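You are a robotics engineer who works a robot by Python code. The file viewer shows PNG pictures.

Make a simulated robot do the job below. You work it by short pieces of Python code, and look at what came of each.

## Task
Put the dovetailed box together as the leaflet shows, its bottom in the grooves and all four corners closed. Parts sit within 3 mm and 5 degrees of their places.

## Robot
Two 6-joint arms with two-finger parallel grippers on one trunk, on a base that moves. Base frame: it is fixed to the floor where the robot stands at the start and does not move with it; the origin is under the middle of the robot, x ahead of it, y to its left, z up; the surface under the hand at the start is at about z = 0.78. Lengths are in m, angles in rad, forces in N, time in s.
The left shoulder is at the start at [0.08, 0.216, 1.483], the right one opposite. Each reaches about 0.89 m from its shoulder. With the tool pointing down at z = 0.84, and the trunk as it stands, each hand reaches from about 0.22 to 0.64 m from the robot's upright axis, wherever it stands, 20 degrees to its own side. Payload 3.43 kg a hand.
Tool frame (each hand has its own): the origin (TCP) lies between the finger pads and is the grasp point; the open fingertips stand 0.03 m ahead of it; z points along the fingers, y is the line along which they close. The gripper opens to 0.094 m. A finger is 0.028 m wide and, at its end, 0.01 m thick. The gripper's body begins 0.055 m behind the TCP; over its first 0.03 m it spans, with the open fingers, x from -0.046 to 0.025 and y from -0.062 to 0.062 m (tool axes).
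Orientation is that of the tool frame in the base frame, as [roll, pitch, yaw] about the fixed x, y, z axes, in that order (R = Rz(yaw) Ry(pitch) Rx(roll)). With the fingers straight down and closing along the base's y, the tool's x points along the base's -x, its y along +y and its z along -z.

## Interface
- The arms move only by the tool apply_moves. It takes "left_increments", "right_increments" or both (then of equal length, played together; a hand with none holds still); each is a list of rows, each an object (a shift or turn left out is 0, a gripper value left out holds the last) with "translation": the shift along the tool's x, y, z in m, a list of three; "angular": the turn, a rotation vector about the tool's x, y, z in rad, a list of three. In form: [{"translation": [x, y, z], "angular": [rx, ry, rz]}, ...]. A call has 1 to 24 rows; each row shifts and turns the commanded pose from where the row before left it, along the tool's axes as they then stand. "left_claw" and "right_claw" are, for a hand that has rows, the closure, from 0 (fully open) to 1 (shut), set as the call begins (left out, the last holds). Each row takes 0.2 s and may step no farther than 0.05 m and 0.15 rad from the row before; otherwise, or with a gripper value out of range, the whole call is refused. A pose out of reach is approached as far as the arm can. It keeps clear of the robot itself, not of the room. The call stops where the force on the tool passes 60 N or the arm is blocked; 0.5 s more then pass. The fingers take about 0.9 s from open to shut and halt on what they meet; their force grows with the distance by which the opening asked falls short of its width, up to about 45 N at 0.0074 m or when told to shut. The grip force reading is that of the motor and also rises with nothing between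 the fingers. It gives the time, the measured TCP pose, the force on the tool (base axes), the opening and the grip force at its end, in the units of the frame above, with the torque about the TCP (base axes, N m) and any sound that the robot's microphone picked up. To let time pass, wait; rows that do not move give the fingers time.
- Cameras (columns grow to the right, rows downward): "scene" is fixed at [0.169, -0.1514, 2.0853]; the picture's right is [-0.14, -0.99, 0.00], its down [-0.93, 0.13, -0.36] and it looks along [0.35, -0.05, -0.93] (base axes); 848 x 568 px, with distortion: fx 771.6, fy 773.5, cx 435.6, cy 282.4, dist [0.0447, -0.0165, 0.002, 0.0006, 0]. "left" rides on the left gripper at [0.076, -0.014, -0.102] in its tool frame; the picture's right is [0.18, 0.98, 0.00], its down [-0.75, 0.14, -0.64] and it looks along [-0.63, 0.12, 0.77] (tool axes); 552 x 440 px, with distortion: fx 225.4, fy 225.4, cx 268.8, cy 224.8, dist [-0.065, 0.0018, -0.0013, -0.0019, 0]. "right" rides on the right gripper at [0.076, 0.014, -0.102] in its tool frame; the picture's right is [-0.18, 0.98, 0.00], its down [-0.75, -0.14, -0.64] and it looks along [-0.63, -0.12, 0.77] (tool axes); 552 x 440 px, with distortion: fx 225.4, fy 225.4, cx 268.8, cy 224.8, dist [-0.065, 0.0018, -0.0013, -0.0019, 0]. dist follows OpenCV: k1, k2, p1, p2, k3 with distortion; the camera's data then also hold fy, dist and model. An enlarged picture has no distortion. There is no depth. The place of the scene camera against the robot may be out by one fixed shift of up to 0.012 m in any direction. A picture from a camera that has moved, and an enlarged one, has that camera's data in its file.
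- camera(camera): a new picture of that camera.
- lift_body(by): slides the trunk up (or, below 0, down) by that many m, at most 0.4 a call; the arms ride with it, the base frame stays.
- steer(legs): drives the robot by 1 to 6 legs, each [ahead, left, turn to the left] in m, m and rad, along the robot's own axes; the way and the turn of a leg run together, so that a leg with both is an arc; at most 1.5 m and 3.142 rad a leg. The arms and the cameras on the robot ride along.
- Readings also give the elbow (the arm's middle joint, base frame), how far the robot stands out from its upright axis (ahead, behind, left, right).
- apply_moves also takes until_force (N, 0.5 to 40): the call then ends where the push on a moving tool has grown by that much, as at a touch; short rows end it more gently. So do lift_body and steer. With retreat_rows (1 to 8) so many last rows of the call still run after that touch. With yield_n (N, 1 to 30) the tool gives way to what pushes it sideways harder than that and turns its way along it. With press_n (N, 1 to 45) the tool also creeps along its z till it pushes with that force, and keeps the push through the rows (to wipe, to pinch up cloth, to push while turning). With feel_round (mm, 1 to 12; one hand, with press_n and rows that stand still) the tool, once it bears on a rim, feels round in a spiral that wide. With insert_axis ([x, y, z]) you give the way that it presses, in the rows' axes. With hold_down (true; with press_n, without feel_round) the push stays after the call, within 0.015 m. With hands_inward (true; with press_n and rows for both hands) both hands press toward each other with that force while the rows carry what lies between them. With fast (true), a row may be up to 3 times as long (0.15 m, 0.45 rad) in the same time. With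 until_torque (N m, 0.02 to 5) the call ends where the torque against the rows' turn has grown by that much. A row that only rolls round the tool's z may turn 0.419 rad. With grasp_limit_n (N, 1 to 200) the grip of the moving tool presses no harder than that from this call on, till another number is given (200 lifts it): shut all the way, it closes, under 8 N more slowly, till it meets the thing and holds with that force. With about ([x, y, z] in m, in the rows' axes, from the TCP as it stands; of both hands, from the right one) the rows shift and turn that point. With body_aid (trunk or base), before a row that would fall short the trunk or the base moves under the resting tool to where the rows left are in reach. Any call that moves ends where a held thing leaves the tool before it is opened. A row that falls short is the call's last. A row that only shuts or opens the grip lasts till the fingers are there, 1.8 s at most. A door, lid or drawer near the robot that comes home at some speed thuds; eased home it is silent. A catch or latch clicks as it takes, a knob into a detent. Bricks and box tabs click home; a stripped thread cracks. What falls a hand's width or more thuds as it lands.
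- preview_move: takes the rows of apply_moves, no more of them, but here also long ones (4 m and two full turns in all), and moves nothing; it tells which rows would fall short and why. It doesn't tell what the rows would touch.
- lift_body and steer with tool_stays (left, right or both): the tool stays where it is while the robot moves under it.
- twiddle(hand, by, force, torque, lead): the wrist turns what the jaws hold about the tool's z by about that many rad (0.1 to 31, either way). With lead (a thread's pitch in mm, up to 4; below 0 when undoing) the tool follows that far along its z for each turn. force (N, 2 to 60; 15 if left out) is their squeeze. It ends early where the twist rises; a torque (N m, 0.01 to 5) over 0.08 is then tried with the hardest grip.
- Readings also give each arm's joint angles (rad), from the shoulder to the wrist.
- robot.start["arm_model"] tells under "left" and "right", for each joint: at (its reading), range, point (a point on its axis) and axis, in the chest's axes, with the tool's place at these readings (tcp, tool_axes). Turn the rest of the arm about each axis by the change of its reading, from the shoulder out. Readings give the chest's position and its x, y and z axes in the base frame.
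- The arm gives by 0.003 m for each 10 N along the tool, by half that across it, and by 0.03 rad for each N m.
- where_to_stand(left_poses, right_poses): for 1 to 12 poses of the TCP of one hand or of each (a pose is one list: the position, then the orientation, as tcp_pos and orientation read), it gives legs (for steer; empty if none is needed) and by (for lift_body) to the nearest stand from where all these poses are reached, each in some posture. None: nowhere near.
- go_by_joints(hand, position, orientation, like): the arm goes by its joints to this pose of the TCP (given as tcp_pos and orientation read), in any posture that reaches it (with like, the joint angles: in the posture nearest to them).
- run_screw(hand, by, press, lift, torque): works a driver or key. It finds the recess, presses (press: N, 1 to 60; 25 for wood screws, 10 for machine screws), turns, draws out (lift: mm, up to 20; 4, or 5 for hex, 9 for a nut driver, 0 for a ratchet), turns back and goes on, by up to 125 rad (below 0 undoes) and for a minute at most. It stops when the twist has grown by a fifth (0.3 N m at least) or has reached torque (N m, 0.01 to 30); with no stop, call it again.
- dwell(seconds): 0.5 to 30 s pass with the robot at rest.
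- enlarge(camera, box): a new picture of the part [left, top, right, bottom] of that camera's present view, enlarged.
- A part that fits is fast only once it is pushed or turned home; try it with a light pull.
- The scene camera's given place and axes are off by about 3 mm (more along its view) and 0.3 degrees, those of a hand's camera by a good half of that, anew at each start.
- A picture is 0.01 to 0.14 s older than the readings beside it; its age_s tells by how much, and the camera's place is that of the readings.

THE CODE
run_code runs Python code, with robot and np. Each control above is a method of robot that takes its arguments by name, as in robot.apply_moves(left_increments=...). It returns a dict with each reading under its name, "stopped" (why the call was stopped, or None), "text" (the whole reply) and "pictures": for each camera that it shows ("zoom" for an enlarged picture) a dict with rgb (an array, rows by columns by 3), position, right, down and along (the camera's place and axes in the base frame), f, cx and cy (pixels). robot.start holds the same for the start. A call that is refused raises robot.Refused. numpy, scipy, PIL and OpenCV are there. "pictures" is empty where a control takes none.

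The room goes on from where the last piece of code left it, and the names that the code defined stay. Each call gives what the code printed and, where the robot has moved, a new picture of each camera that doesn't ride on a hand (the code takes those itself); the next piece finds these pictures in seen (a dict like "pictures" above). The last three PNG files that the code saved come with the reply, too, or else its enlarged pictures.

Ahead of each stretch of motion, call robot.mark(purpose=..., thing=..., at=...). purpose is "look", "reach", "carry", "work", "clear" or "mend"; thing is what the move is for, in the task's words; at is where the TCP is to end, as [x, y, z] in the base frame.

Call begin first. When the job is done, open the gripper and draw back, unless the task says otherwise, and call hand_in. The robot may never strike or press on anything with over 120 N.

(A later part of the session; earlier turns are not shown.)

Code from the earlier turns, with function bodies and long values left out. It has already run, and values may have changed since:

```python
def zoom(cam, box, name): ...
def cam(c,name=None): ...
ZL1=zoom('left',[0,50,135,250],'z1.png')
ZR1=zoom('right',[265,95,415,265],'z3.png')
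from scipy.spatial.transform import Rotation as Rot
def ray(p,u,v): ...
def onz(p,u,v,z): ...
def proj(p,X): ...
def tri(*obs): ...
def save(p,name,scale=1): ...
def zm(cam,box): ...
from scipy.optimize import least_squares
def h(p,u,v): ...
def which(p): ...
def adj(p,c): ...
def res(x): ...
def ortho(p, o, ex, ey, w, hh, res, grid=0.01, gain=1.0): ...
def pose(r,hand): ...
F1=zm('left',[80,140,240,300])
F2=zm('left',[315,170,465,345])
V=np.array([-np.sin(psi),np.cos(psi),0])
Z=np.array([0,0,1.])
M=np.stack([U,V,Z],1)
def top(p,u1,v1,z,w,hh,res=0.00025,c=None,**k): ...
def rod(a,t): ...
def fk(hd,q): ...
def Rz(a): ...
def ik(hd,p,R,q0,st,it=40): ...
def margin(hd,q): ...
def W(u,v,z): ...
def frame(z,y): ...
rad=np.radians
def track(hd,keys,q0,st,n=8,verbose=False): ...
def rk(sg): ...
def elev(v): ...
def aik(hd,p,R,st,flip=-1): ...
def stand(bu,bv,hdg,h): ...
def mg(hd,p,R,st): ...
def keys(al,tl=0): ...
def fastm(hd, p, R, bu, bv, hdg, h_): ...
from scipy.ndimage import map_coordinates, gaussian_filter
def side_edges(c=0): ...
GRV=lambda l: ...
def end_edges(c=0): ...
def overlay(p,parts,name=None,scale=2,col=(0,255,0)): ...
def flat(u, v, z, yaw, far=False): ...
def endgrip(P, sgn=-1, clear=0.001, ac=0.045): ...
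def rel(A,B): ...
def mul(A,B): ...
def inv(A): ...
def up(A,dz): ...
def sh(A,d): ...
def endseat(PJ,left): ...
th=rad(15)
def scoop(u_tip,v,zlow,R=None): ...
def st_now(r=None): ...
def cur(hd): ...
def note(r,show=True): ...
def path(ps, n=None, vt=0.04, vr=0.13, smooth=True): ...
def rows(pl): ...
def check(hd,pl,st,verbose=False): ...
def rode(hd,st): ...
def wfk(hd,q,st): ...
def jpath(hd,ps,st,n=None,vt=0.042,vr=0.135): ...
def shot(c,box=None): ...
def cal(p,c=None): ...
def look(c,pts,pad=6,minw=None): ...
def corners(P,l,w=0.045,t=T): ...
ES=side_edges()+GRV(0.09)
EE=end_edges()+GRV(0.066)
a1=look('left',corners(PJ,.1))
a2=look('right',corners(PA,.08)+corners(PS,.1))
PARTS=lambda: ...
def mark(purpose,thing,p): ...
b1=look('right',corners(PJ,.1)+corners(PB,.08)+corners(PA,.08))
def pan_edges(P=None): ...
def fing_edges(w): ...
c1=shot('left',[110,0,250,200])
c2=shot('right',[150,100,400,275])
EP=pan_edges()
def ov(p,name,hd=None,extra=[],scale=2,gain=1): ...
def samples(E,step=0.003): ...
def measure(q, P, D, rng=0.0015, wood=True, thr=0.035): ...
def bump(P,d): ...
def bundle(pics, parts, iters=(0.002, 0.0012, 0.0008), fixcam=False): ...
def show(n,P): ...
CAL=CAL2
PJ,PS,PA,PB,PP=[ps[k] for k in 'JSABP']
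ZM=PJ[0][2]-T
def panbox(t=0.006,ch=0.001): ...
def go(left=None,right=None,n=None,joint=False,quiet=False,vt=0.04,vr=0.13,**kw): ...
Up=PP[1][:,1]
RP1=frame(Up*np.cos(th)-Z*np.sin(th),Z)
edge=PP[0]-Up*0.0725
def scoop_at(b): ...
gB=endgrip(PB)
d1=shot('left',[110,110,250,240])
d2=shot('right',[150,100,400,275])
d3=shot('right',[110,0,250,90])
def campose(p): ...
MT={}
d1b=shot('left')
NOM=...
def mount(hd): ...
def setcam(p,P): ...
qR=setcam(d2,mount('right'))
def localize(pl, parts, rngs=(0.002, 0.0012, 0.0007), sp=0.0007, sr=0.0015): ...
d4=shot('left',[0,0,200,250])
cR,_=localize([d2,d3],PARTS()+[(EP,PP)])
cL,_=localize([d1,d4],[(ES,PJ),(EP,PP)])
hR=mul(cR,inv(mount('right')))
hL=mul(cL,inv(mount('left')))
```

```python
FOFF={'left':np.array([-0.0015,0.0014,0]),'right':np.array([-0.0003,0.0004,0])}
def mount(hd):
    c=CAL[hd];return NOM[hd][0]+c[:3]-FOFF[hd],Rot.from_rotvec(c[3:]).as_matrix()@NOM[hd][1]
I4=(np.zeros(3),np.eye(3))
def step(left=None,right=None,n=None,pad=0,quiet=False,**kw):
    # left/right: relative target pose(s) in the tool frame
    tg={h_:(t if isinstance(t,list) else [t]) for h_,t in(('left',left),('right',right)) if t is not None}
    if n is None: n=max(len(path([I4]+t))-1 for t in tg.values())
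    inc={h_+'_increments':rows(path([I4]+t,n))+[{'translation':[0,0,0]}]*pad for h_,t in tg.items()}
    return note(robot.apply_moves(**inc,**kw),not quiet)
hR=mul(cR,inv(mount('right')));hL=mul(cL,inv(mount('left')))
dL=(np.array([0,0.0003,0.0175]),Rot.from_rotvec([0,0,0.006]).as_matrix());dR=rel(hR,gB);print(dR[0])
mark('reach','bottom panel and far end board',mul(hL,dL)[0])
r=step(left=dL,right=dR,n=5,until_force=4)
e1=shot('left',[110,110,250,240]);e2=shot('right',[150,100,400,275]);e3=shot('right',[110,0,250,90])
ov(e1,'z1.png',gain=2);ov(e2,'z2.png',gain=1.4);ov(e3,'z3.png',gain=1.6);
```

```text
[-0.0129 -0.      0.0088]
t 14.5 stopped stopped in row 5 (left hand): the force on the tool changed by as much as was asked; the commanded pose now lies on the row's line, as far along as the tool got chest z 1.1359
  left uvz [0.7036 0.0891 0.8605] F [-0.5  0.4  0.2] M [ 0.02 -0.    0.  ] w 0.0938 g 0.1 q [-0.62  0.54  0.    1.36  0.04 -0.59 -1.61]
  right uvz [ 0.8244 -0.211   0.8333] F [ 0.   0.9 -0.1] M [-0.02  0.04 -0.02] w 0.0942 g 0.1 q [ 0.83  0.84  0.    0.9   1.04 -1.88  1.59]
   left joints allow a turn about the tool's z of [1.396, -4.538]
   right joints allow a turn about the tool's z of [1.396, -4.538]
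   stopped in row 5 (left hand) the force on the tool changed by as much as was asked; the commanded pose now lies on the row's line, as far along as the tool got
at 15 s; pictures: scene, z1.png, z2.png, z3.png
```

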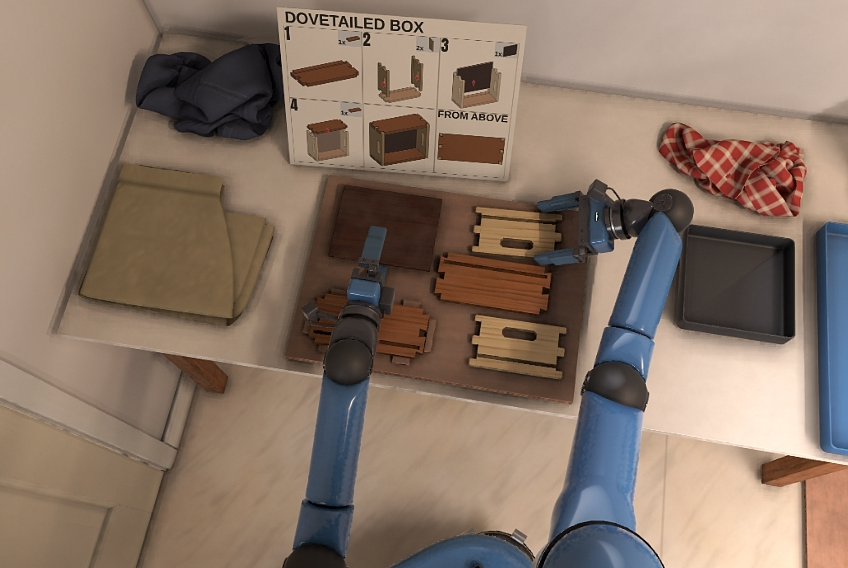

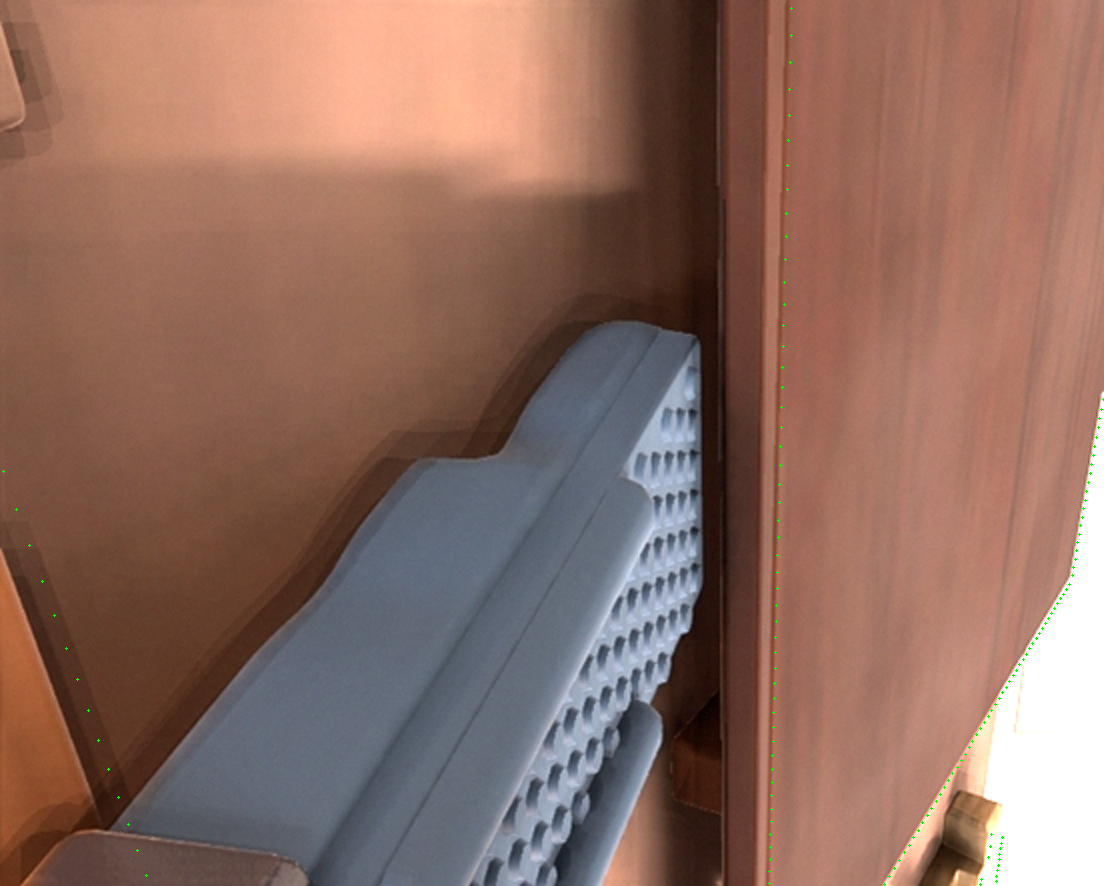

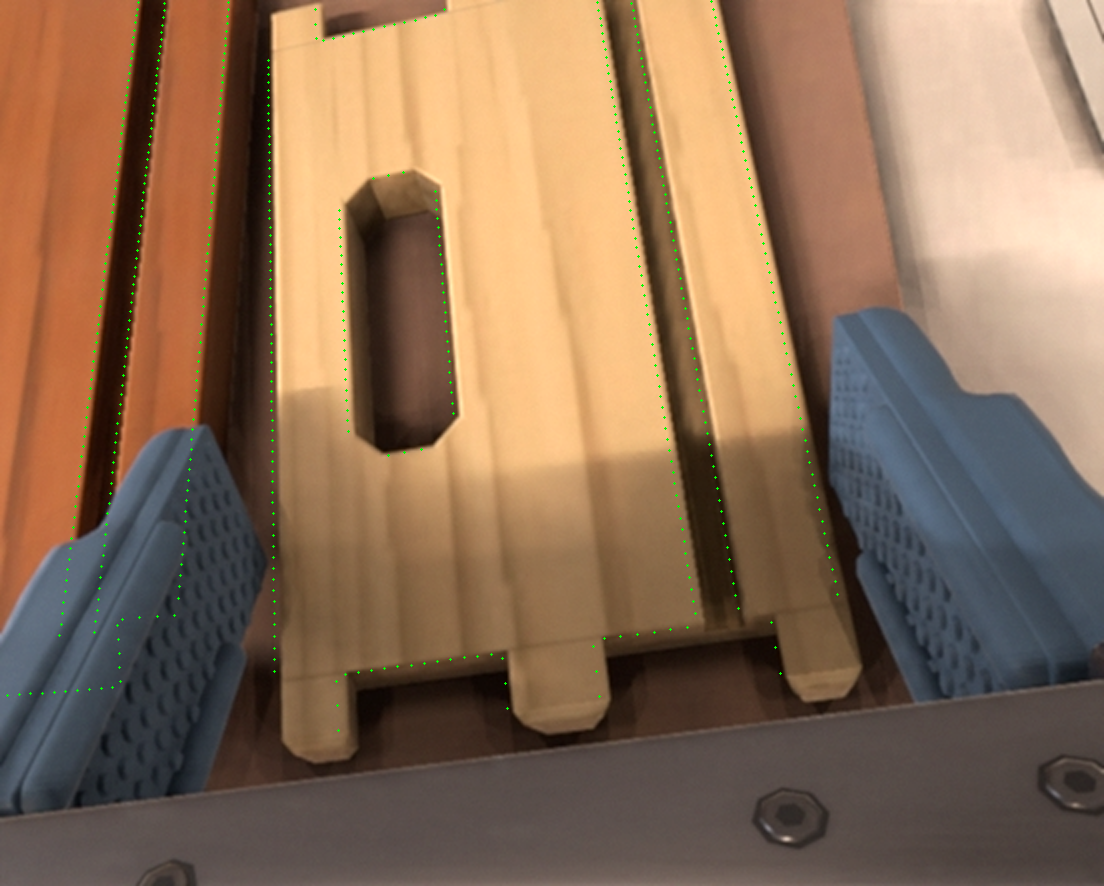

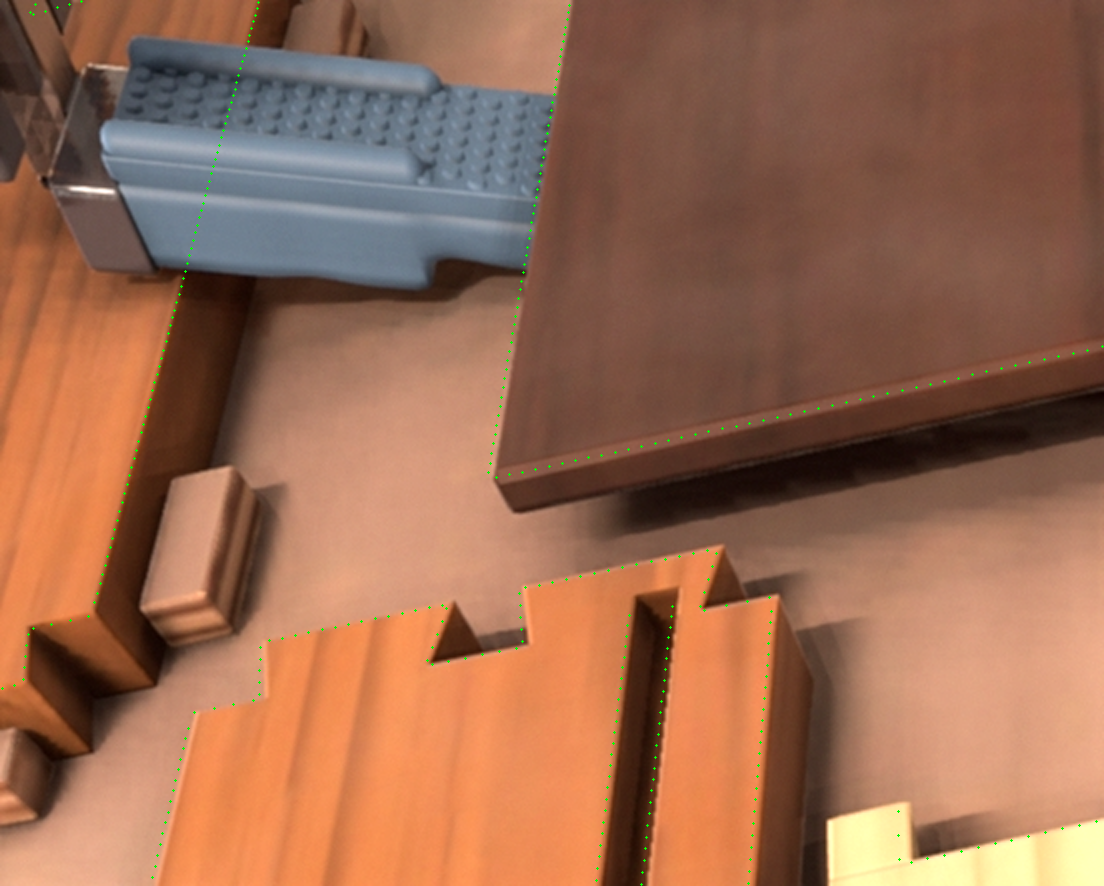

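```python
cR,_=localize([e2,e3],PARTS()+[(EP,PP)]);hR=mul(cR,inv(mount('right')))
dR=rel(hR,gB);print(hR[0]@M,dR[0],Rot.from_matrix(dR[1]).as_rotvec())
pl_,Rl_=cur('left');tip=np.array([0,-0.057,0.0275])
Rn=rod(V,-rad(1.0))@Rl_;print(np.degrees(elev(Rl_[:,2])),np.degrees(elev(Rn[:,2])))
tgt=(pl_+Rl_@tip+Up*0.0115+Z*0.0002-Rn@tip,Rn)
r=step(left=rel((pl_,Rl_),tgt),right=dR,n=5,until_force=6)
e1=shot('left',[110,110,250,240]);e2=shot('right',[150,100,400,275]);e3=shot('right',[110,0,250,90])
ov(e1,'z1.png',gain=2);ov(e2,'z2.png',gain=1.4);ov(e3,'z3.png',gain=1.6);
```

```text
localize [-1.1  0.3 -0.2 -0.5  0.2 -1.1] 762 0.25
[ 0.8242 -0.2114  0.8336] [-0.0058  0.0003  0.0047] [-0.0037 -0.0003 -0.0018]
-14.62206349484535 -13.622099632871025
t 16.0 stopped None chest z 1.1359
  left uvz [0.716  0.0906 0.8617] F [ 0.3  1.  -0.2] M [-0.02 -0.01  0.01] w 0.0939 g 0.0 q [-0.62  0.57  0.    1.31  0.04 -0.55 -1.62]
  right uvz [ 0.8225 -0.209   0.8258] F [ 1.2 -0.4  0.2] M [-0.01  0.01  0.  ] w 0.0942 g 0.0 q [ 0.83  0.84  0.    0.89  1.03 -1.87  1.58]
   left joints allow a turn about the tool's z of [1.396, -4.538]
   right joints allow a turn about the tool's z of [1.396, -4.538]
at 16 s; pictures: scene, z1.png, z2.png, z3.png
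```

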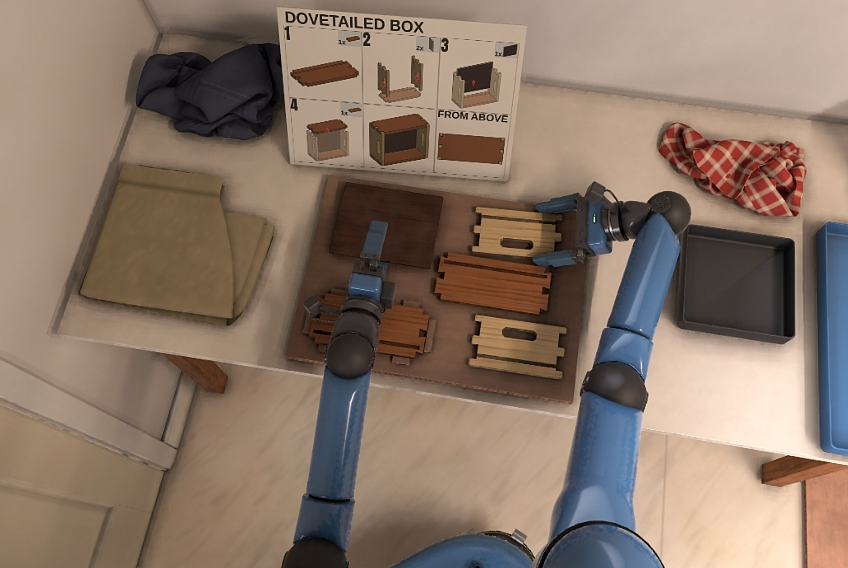

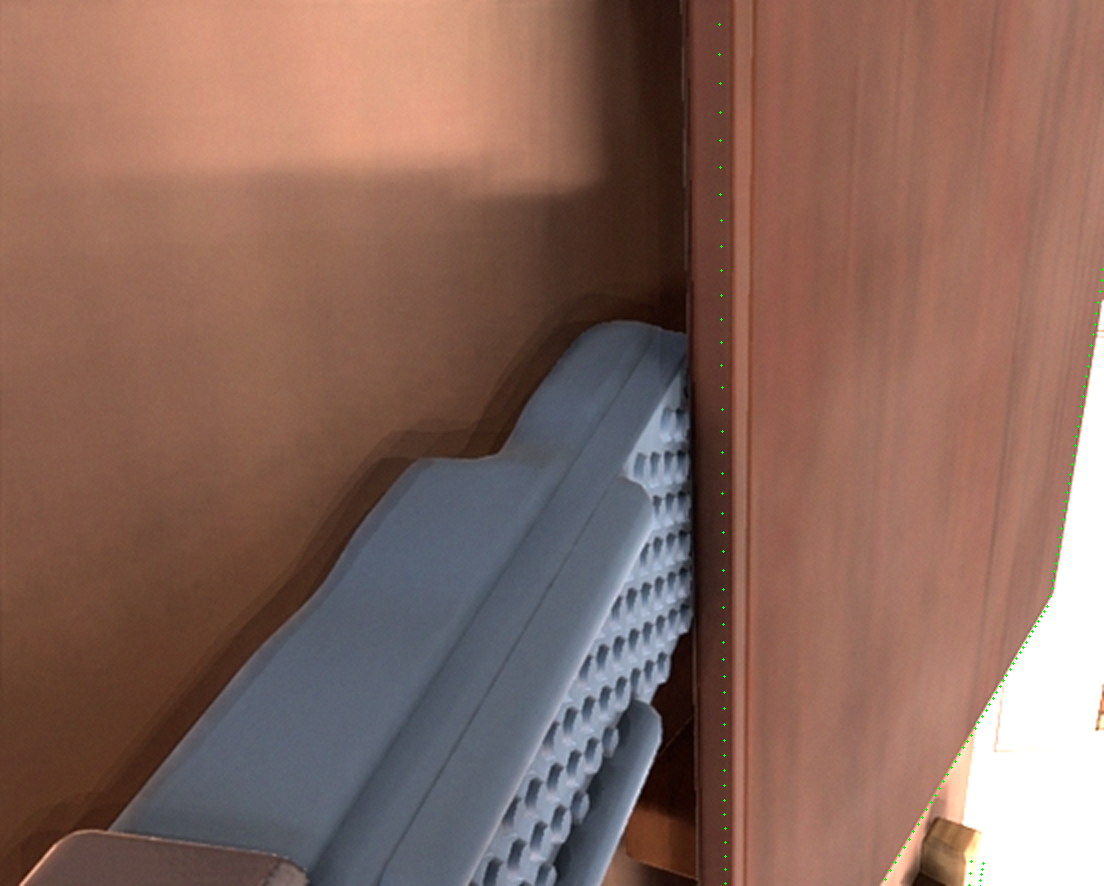

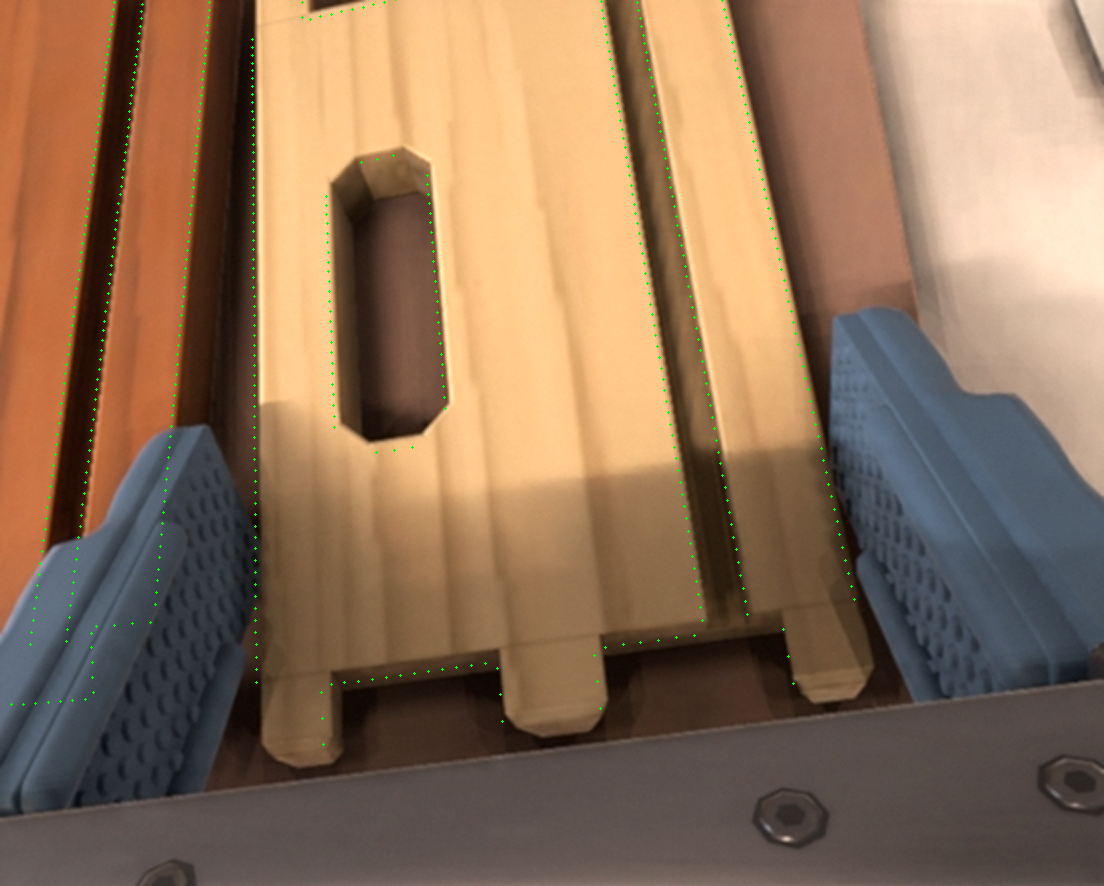

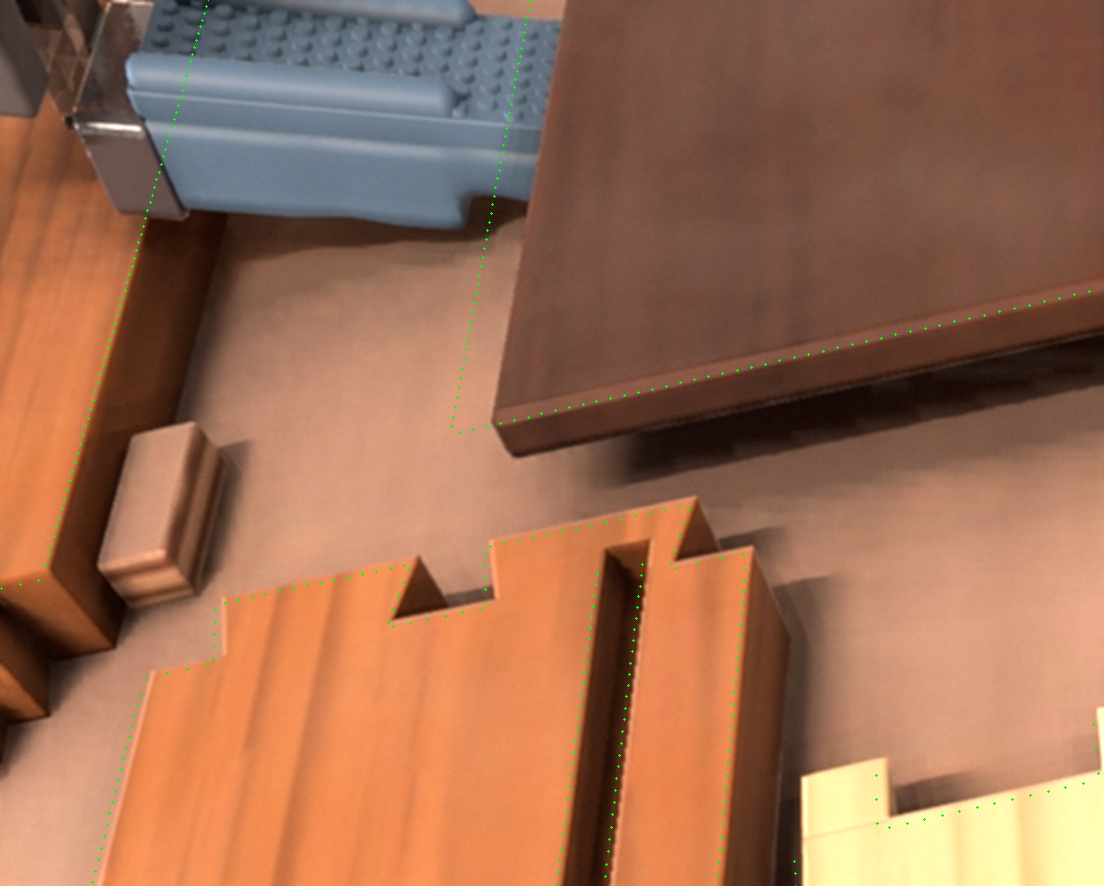

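```python
pl_,Rl_=cur('left');Rn=rod(V,rad(0.7))@Rl_
p1=(pl_+Rl_@tip-Rn@tip-Z*0.0005,Rn)
pl=[(pl_,Rl_),p1,p1,p1]+[sh(p1,Up*0.002*k) for k in(1,2,3)]+[sh(p1,Up*0.006)]
mark('reach','bottom panel',pl[-1][0])
r=note(robot.apply_moves(left_increments=rows(pl),press_n=2,insert_axis=[float(x) for x in Rl_.T@(-Z)]))
f1=shot('left',[110,110,250,240]);f3=shot('right',[110,0,250,90])
ov(f1,'z1.png',gain=2);ov(f3,'z3.png',gain=1.6);
```

```text
t 17.8 stopped None chest z 1.1361
  left uvz [0.7216 0.0897 0.861 ] F [-2.4 -0.4  1.2] M [-0.02  0.1  -0.02] w 0.0938 g 0.0 q [-0.62  0.59  0.    1.28  0.05 -0.55 -1.62]
  right uvz [ 0.8222 -0.2091  0.8262] F [ 1.1 -0.5 -0.1] M [ 0.02 -0.02  0.01] w 0.0942 g 0.0 q [ 0.83  0.84  0.    0.89  1.03 -1.87  1.58]
   left joints allow a turn about the tool's z of [1.396, -4.538]
at 18 s; pictures: scene, z1.png, z3.png
```

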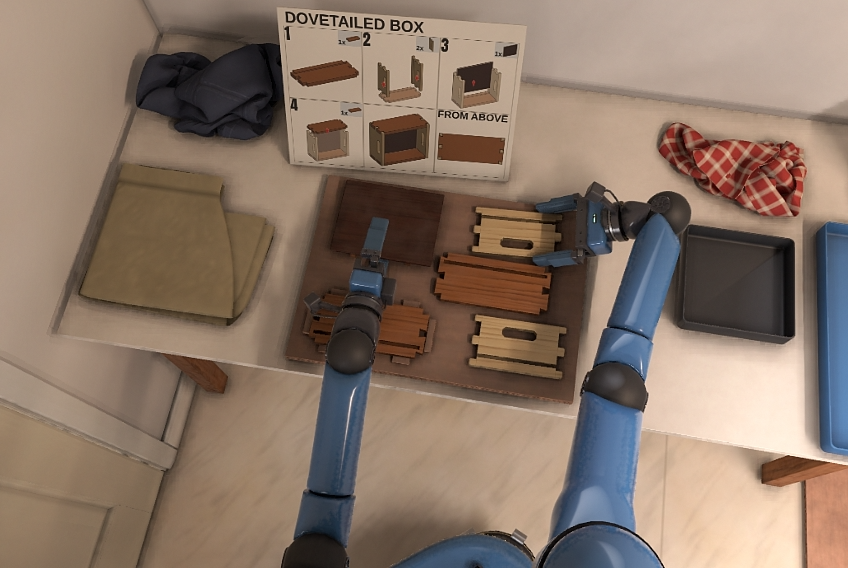

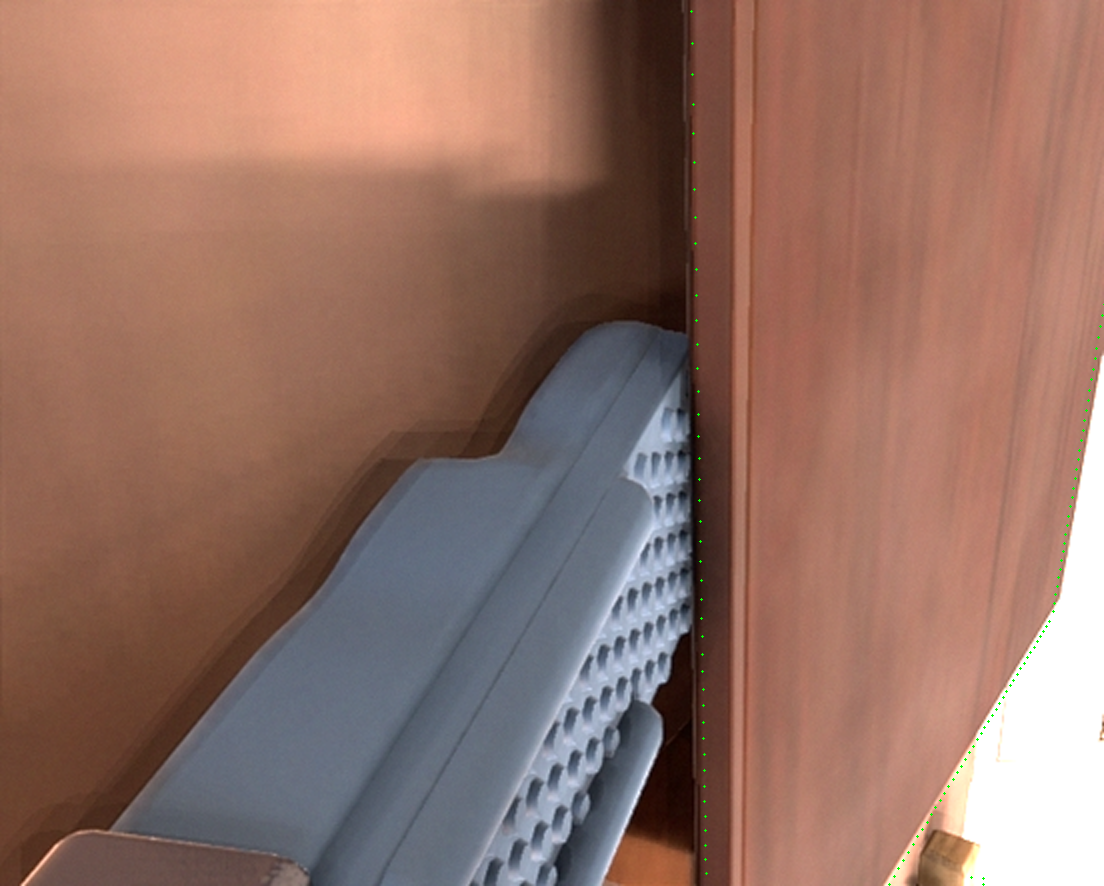

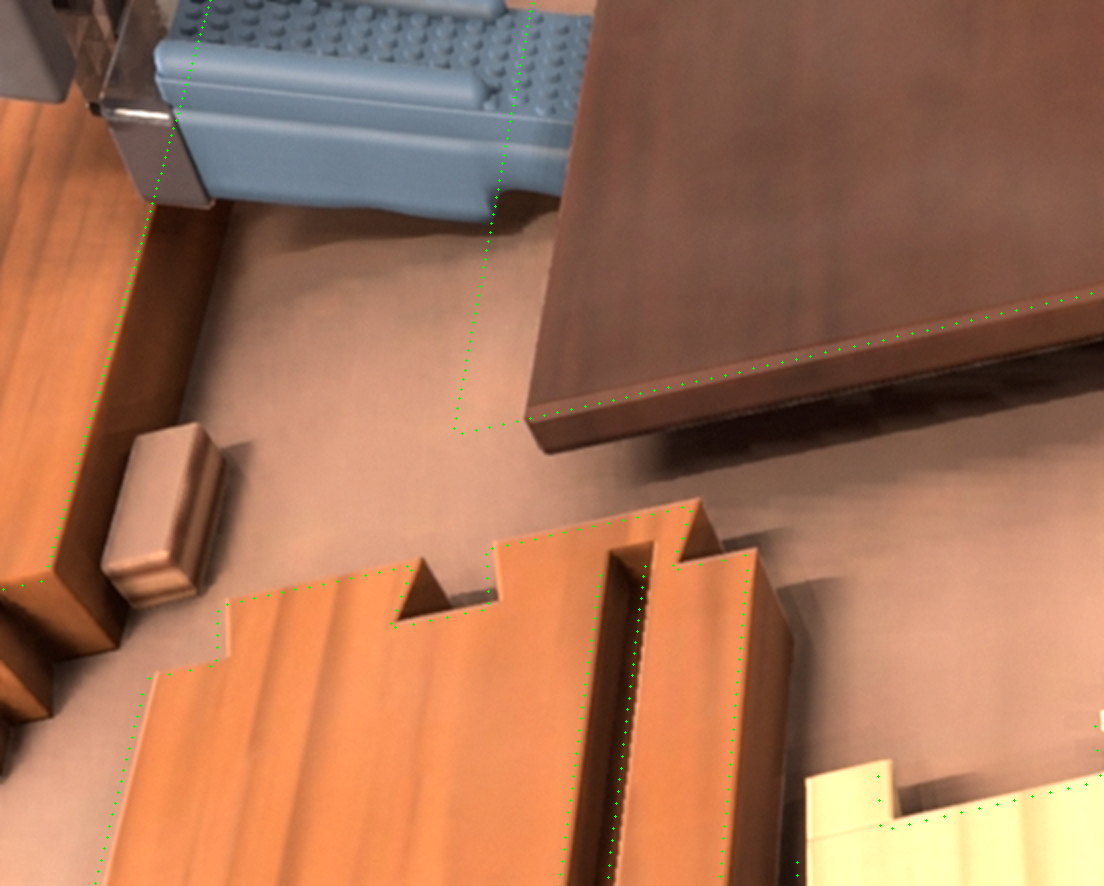

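```python
STILL={'translation':[0,0,0]}
mark('reach','bottom panel and far end board',cur('left')[0])
r=note(robot.apply_moves(left_increments=[STILL],right_increments=[STILL],left_claw=1,right_claw=1))
g1=shot('left',[190,60,370,260]);g2=shot('right',[150,100,400,275]);g3=shot('right')
ov(g1,'z1.png',gain=2);ov(g2,'z2.png',gain=1.4);save(g3,'z3.png',2)
```

```text
t 19.9 stopped None chest z 1.1348
  left uvz [0.7218 0.0899 0.8608] F [0.8 0.1 0.4] M [-0.03  0.09 -0.01] w 0.0053 g 44.8 q [-0.62  0.59  0.    1.28  0.05 -0.55 -1.62]
  right uvz [ 0.8229 -0.2091  0.8257] F [0.  0.2 1.6] M [-0.02 -0.09  0.04] w 0.0893 g 44.7 q [ 0.83  0.84  0.    0.89  1.03 -1.87  1.57]
   left_mean force [-0.35, 0.23, 0.15]
   right_mean force [-0.02, -0.06, 0.76]
   left joints allow a turn about the tool's z of [1.396, -4.538]
   right joints allow a turn about the tool's z of [1.396, -4.538]
at 20 s; pictures: scene, z1.png, z2.png, z3.png
```

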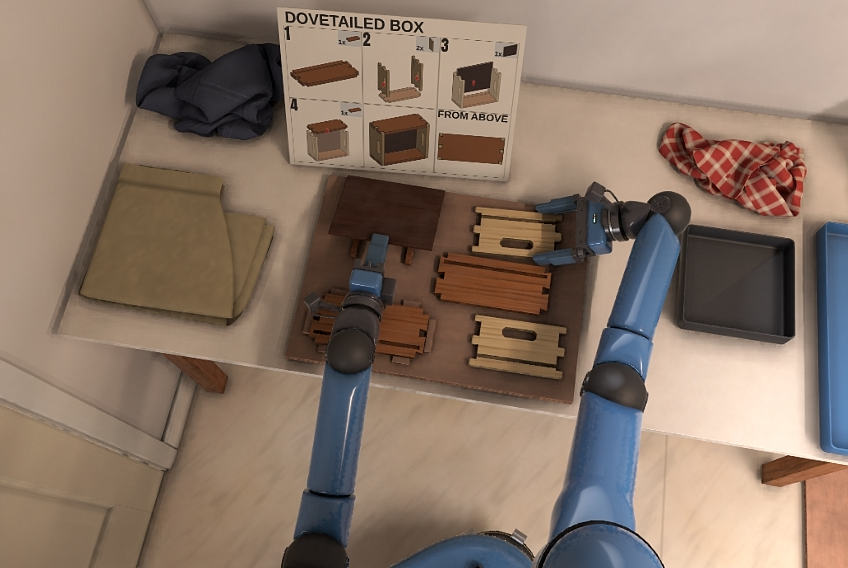

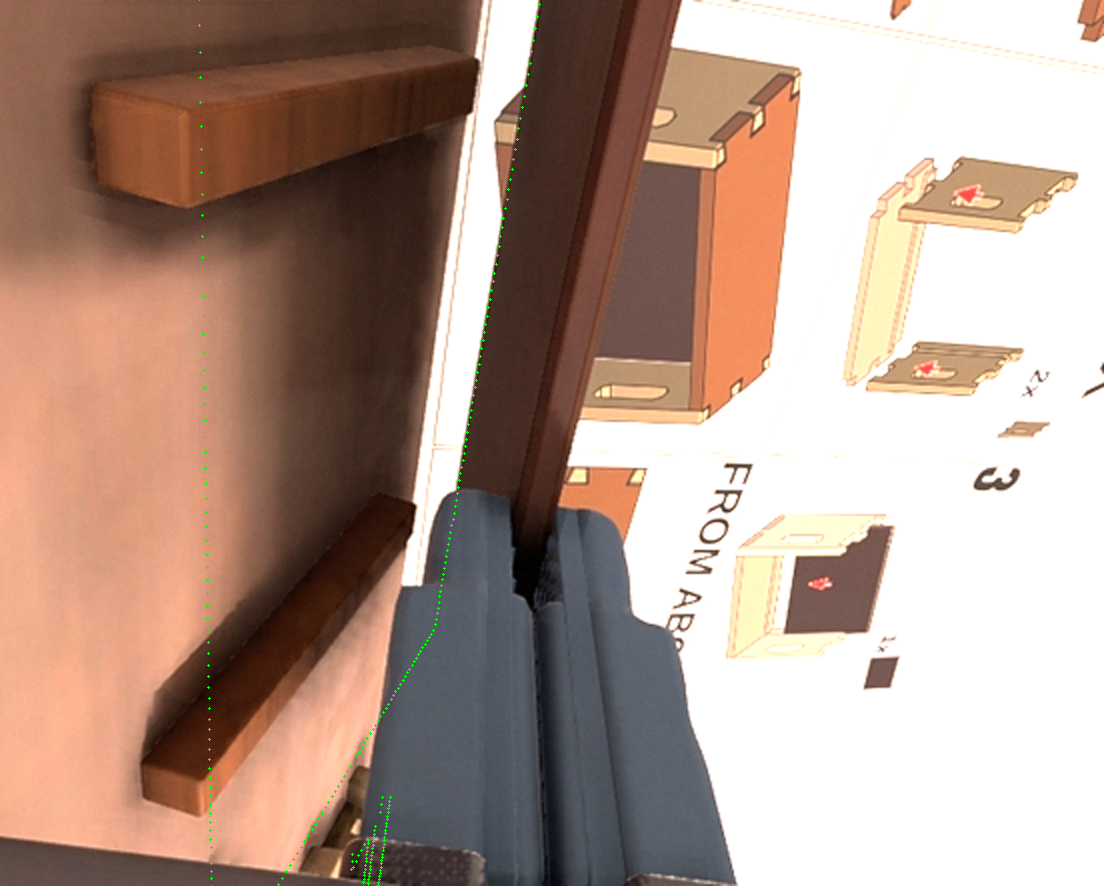

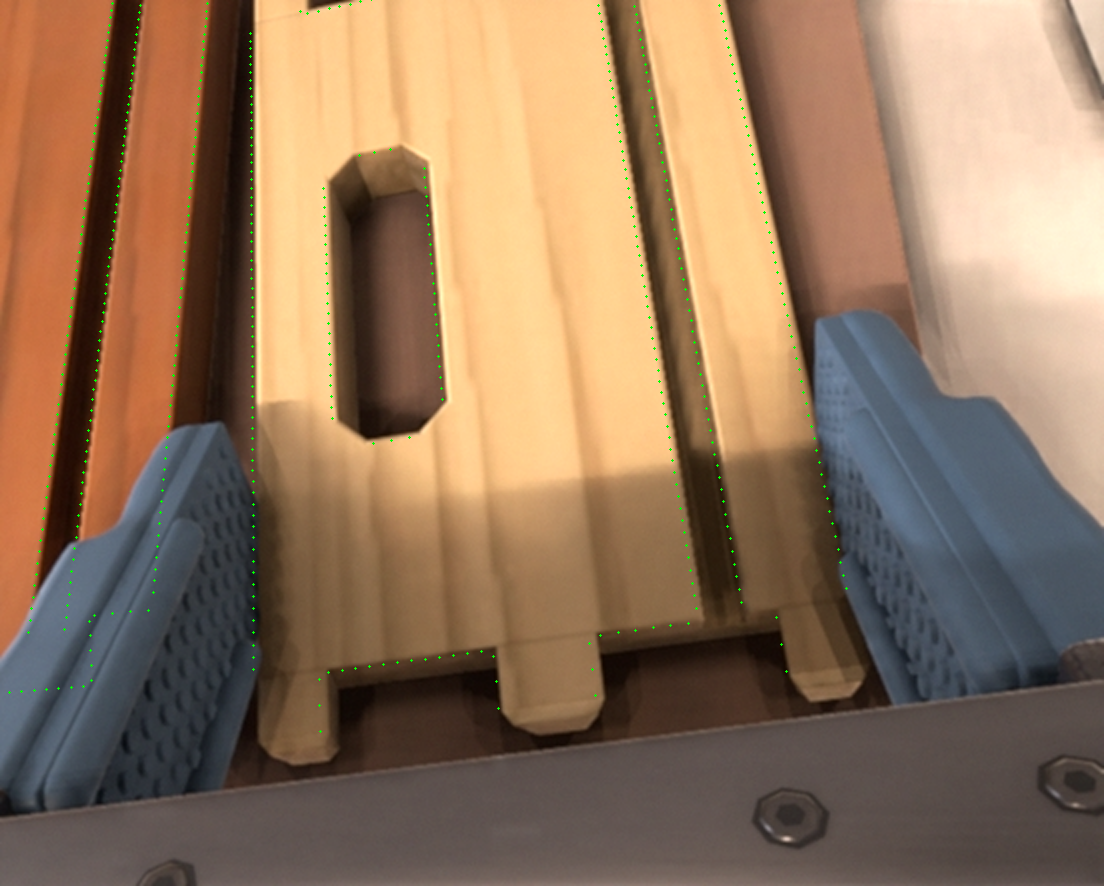

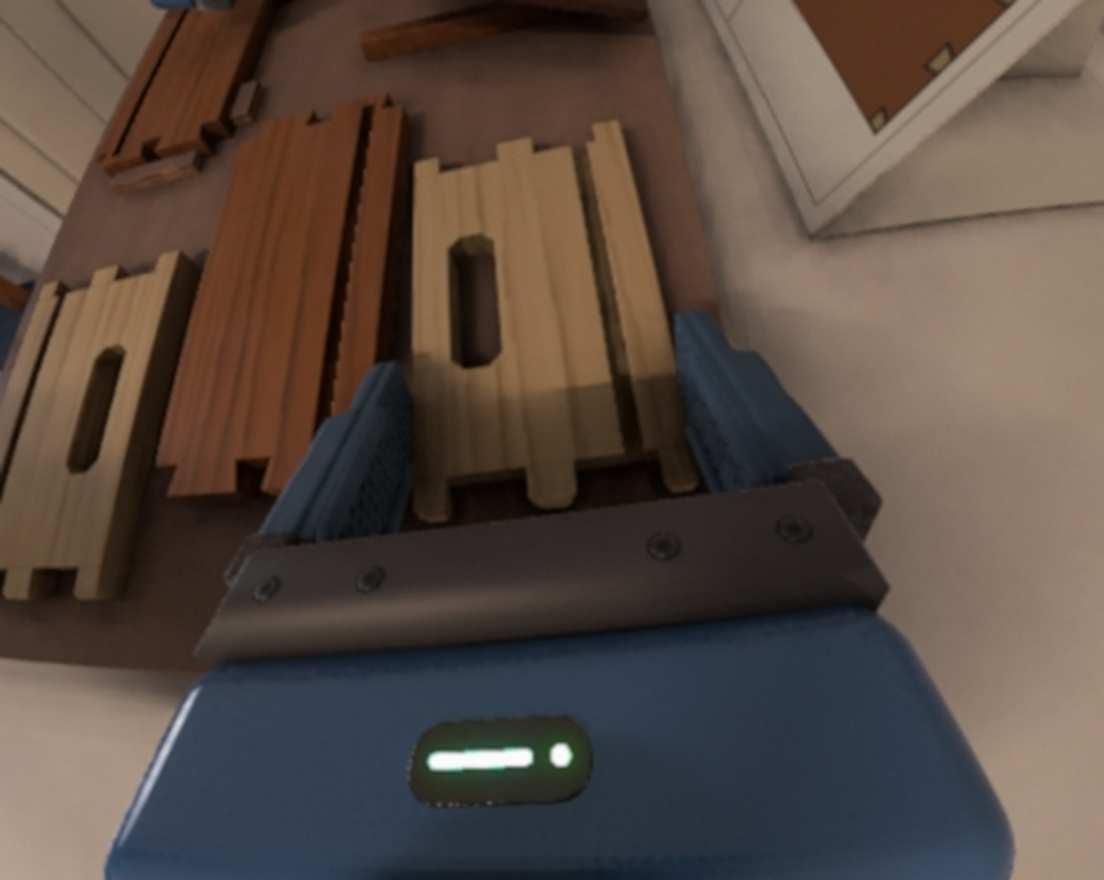

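```python
g4=shot('scene',[315,165,455,280]);g5=shot('left',[235,140,315,205])
def fitpose(pl,E,P0,rngs=(0.003,0.0015,0.0008),sp=0.005,sr=0.03,wood=True,cams=None,thr=0.035):
    x=np.zeros(6);P,D=samples(E,0.002)
    for p in pl:
        if 'lg' not in p: p['lg']=gaussian_filter(np.log(p['rgb'].astype(float)+12),(0.9,0.9,0))
    qs=cams or [cal(p) for p in pl]
    for q,p in zip(qs,pl): q['lg']=p['lg']
    for rng in rngs:
        Q=bump(P0,x);ms=[(q,measure(q,P@Q[1].T+Q[0],D@Q[1].T,rng,wood,thr)) for q in qs]
        def f(x):
            Q=bump(P0,x);r=[x[:3]/sp,x[3:]/sr]
            for q,m_ in ms:
                if len(m_)==0: continue
                e=((proj(q,P[m_[:,0].astype(int)]@Q[1].T+Q[0])-m_[:,1:3])*m_[:,3:5]).sum(1)/np.hypot(0.7,m_[:,5]*0.00015);r.append(0.4*np.sign(e)*np.sqrt(np.log1p(e*e)))
            return np.concatenate(r)
        s=least_squares(f,x,x_scale=1e-3);x=s.x
    print('  fitpose',np.round(1000*x,1),len(s.fun),round(np.sqrt(np.mean(s.fun**2)),2))
    return bump(P0,x)
def vhand(p): return mul(campose(cal(p)),inv(mount(p['cam'])))
hL=vhand(g1);print(hL[0]@M)
PinL=(np.array([0,0.003,0.023+0.0725]),np.array([[-1,0,0],[0,0,1],[0,1,0.]]))
Pw=fitpose([g4],EP,mul(hL,PinL),sp=np.array([0.004,0.004,0.001]),sr=np.array([0.003,0.01,0.03]))
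print(rel(hL,Pw))
q=cal(g4);q['rgb']=np.clip(q['rgb']*1.5,0,255).astype(np.uint8);overlay(q,[(EP,Pw),(fing_edges(0.0053),hL)],'z1.png',1.5)
q=cal(g5);q['rgb']=np.clip(q['rgb']*2.5,0,255).astype(np.uint8);overlay(q,[(panbox(),Pw),(fing_edges(0.0053),hL)],'z2.png',2)
qR=setcam(g2,mount('right'));BinR=rel(gB,PB)
BinR=fitpose([g2],EE,BinR,cams=[qR]);print(BinR,rel(gB,PB))
overlay(qR,[(EE,BinR)],'z3.png');
```

```text
[0.7212 0.0881 0.8594]
  fitpose [-2.1  0.9  1.4  2.3  7.1 -3.9] 287 0.29
(array([0.0009, 0.0038, 0.093 ]), array([[-1.0001, -0.0033, -0.0031],
       [-0.0033, -0.0071,  1.0001],
       [-0.0031,  0.9998,  0.0072]]))
  fitpose [ 0.2  0.1 -0.3 -5.2  5.8  1.2] 293 0.2
(array([0.0194, 0.0001, 0.062 ]), array([[ 0.5359,  0.0012,  0.8443],
       [ 0.0034, -1.    , -0.0008],
       [ 0.8443,  0.0033, -0.5359]])) (array([0.0192, 0.    , 0.0623]), array([[ 0.5299,  0.    ,  0.848 ],
       [-0.    , -1.    ,  0.    ],
       [ 0.848 ,  0.    , -0.5299]]))
at 20 s; pictures: z1.png, z2.png, z3.png
```

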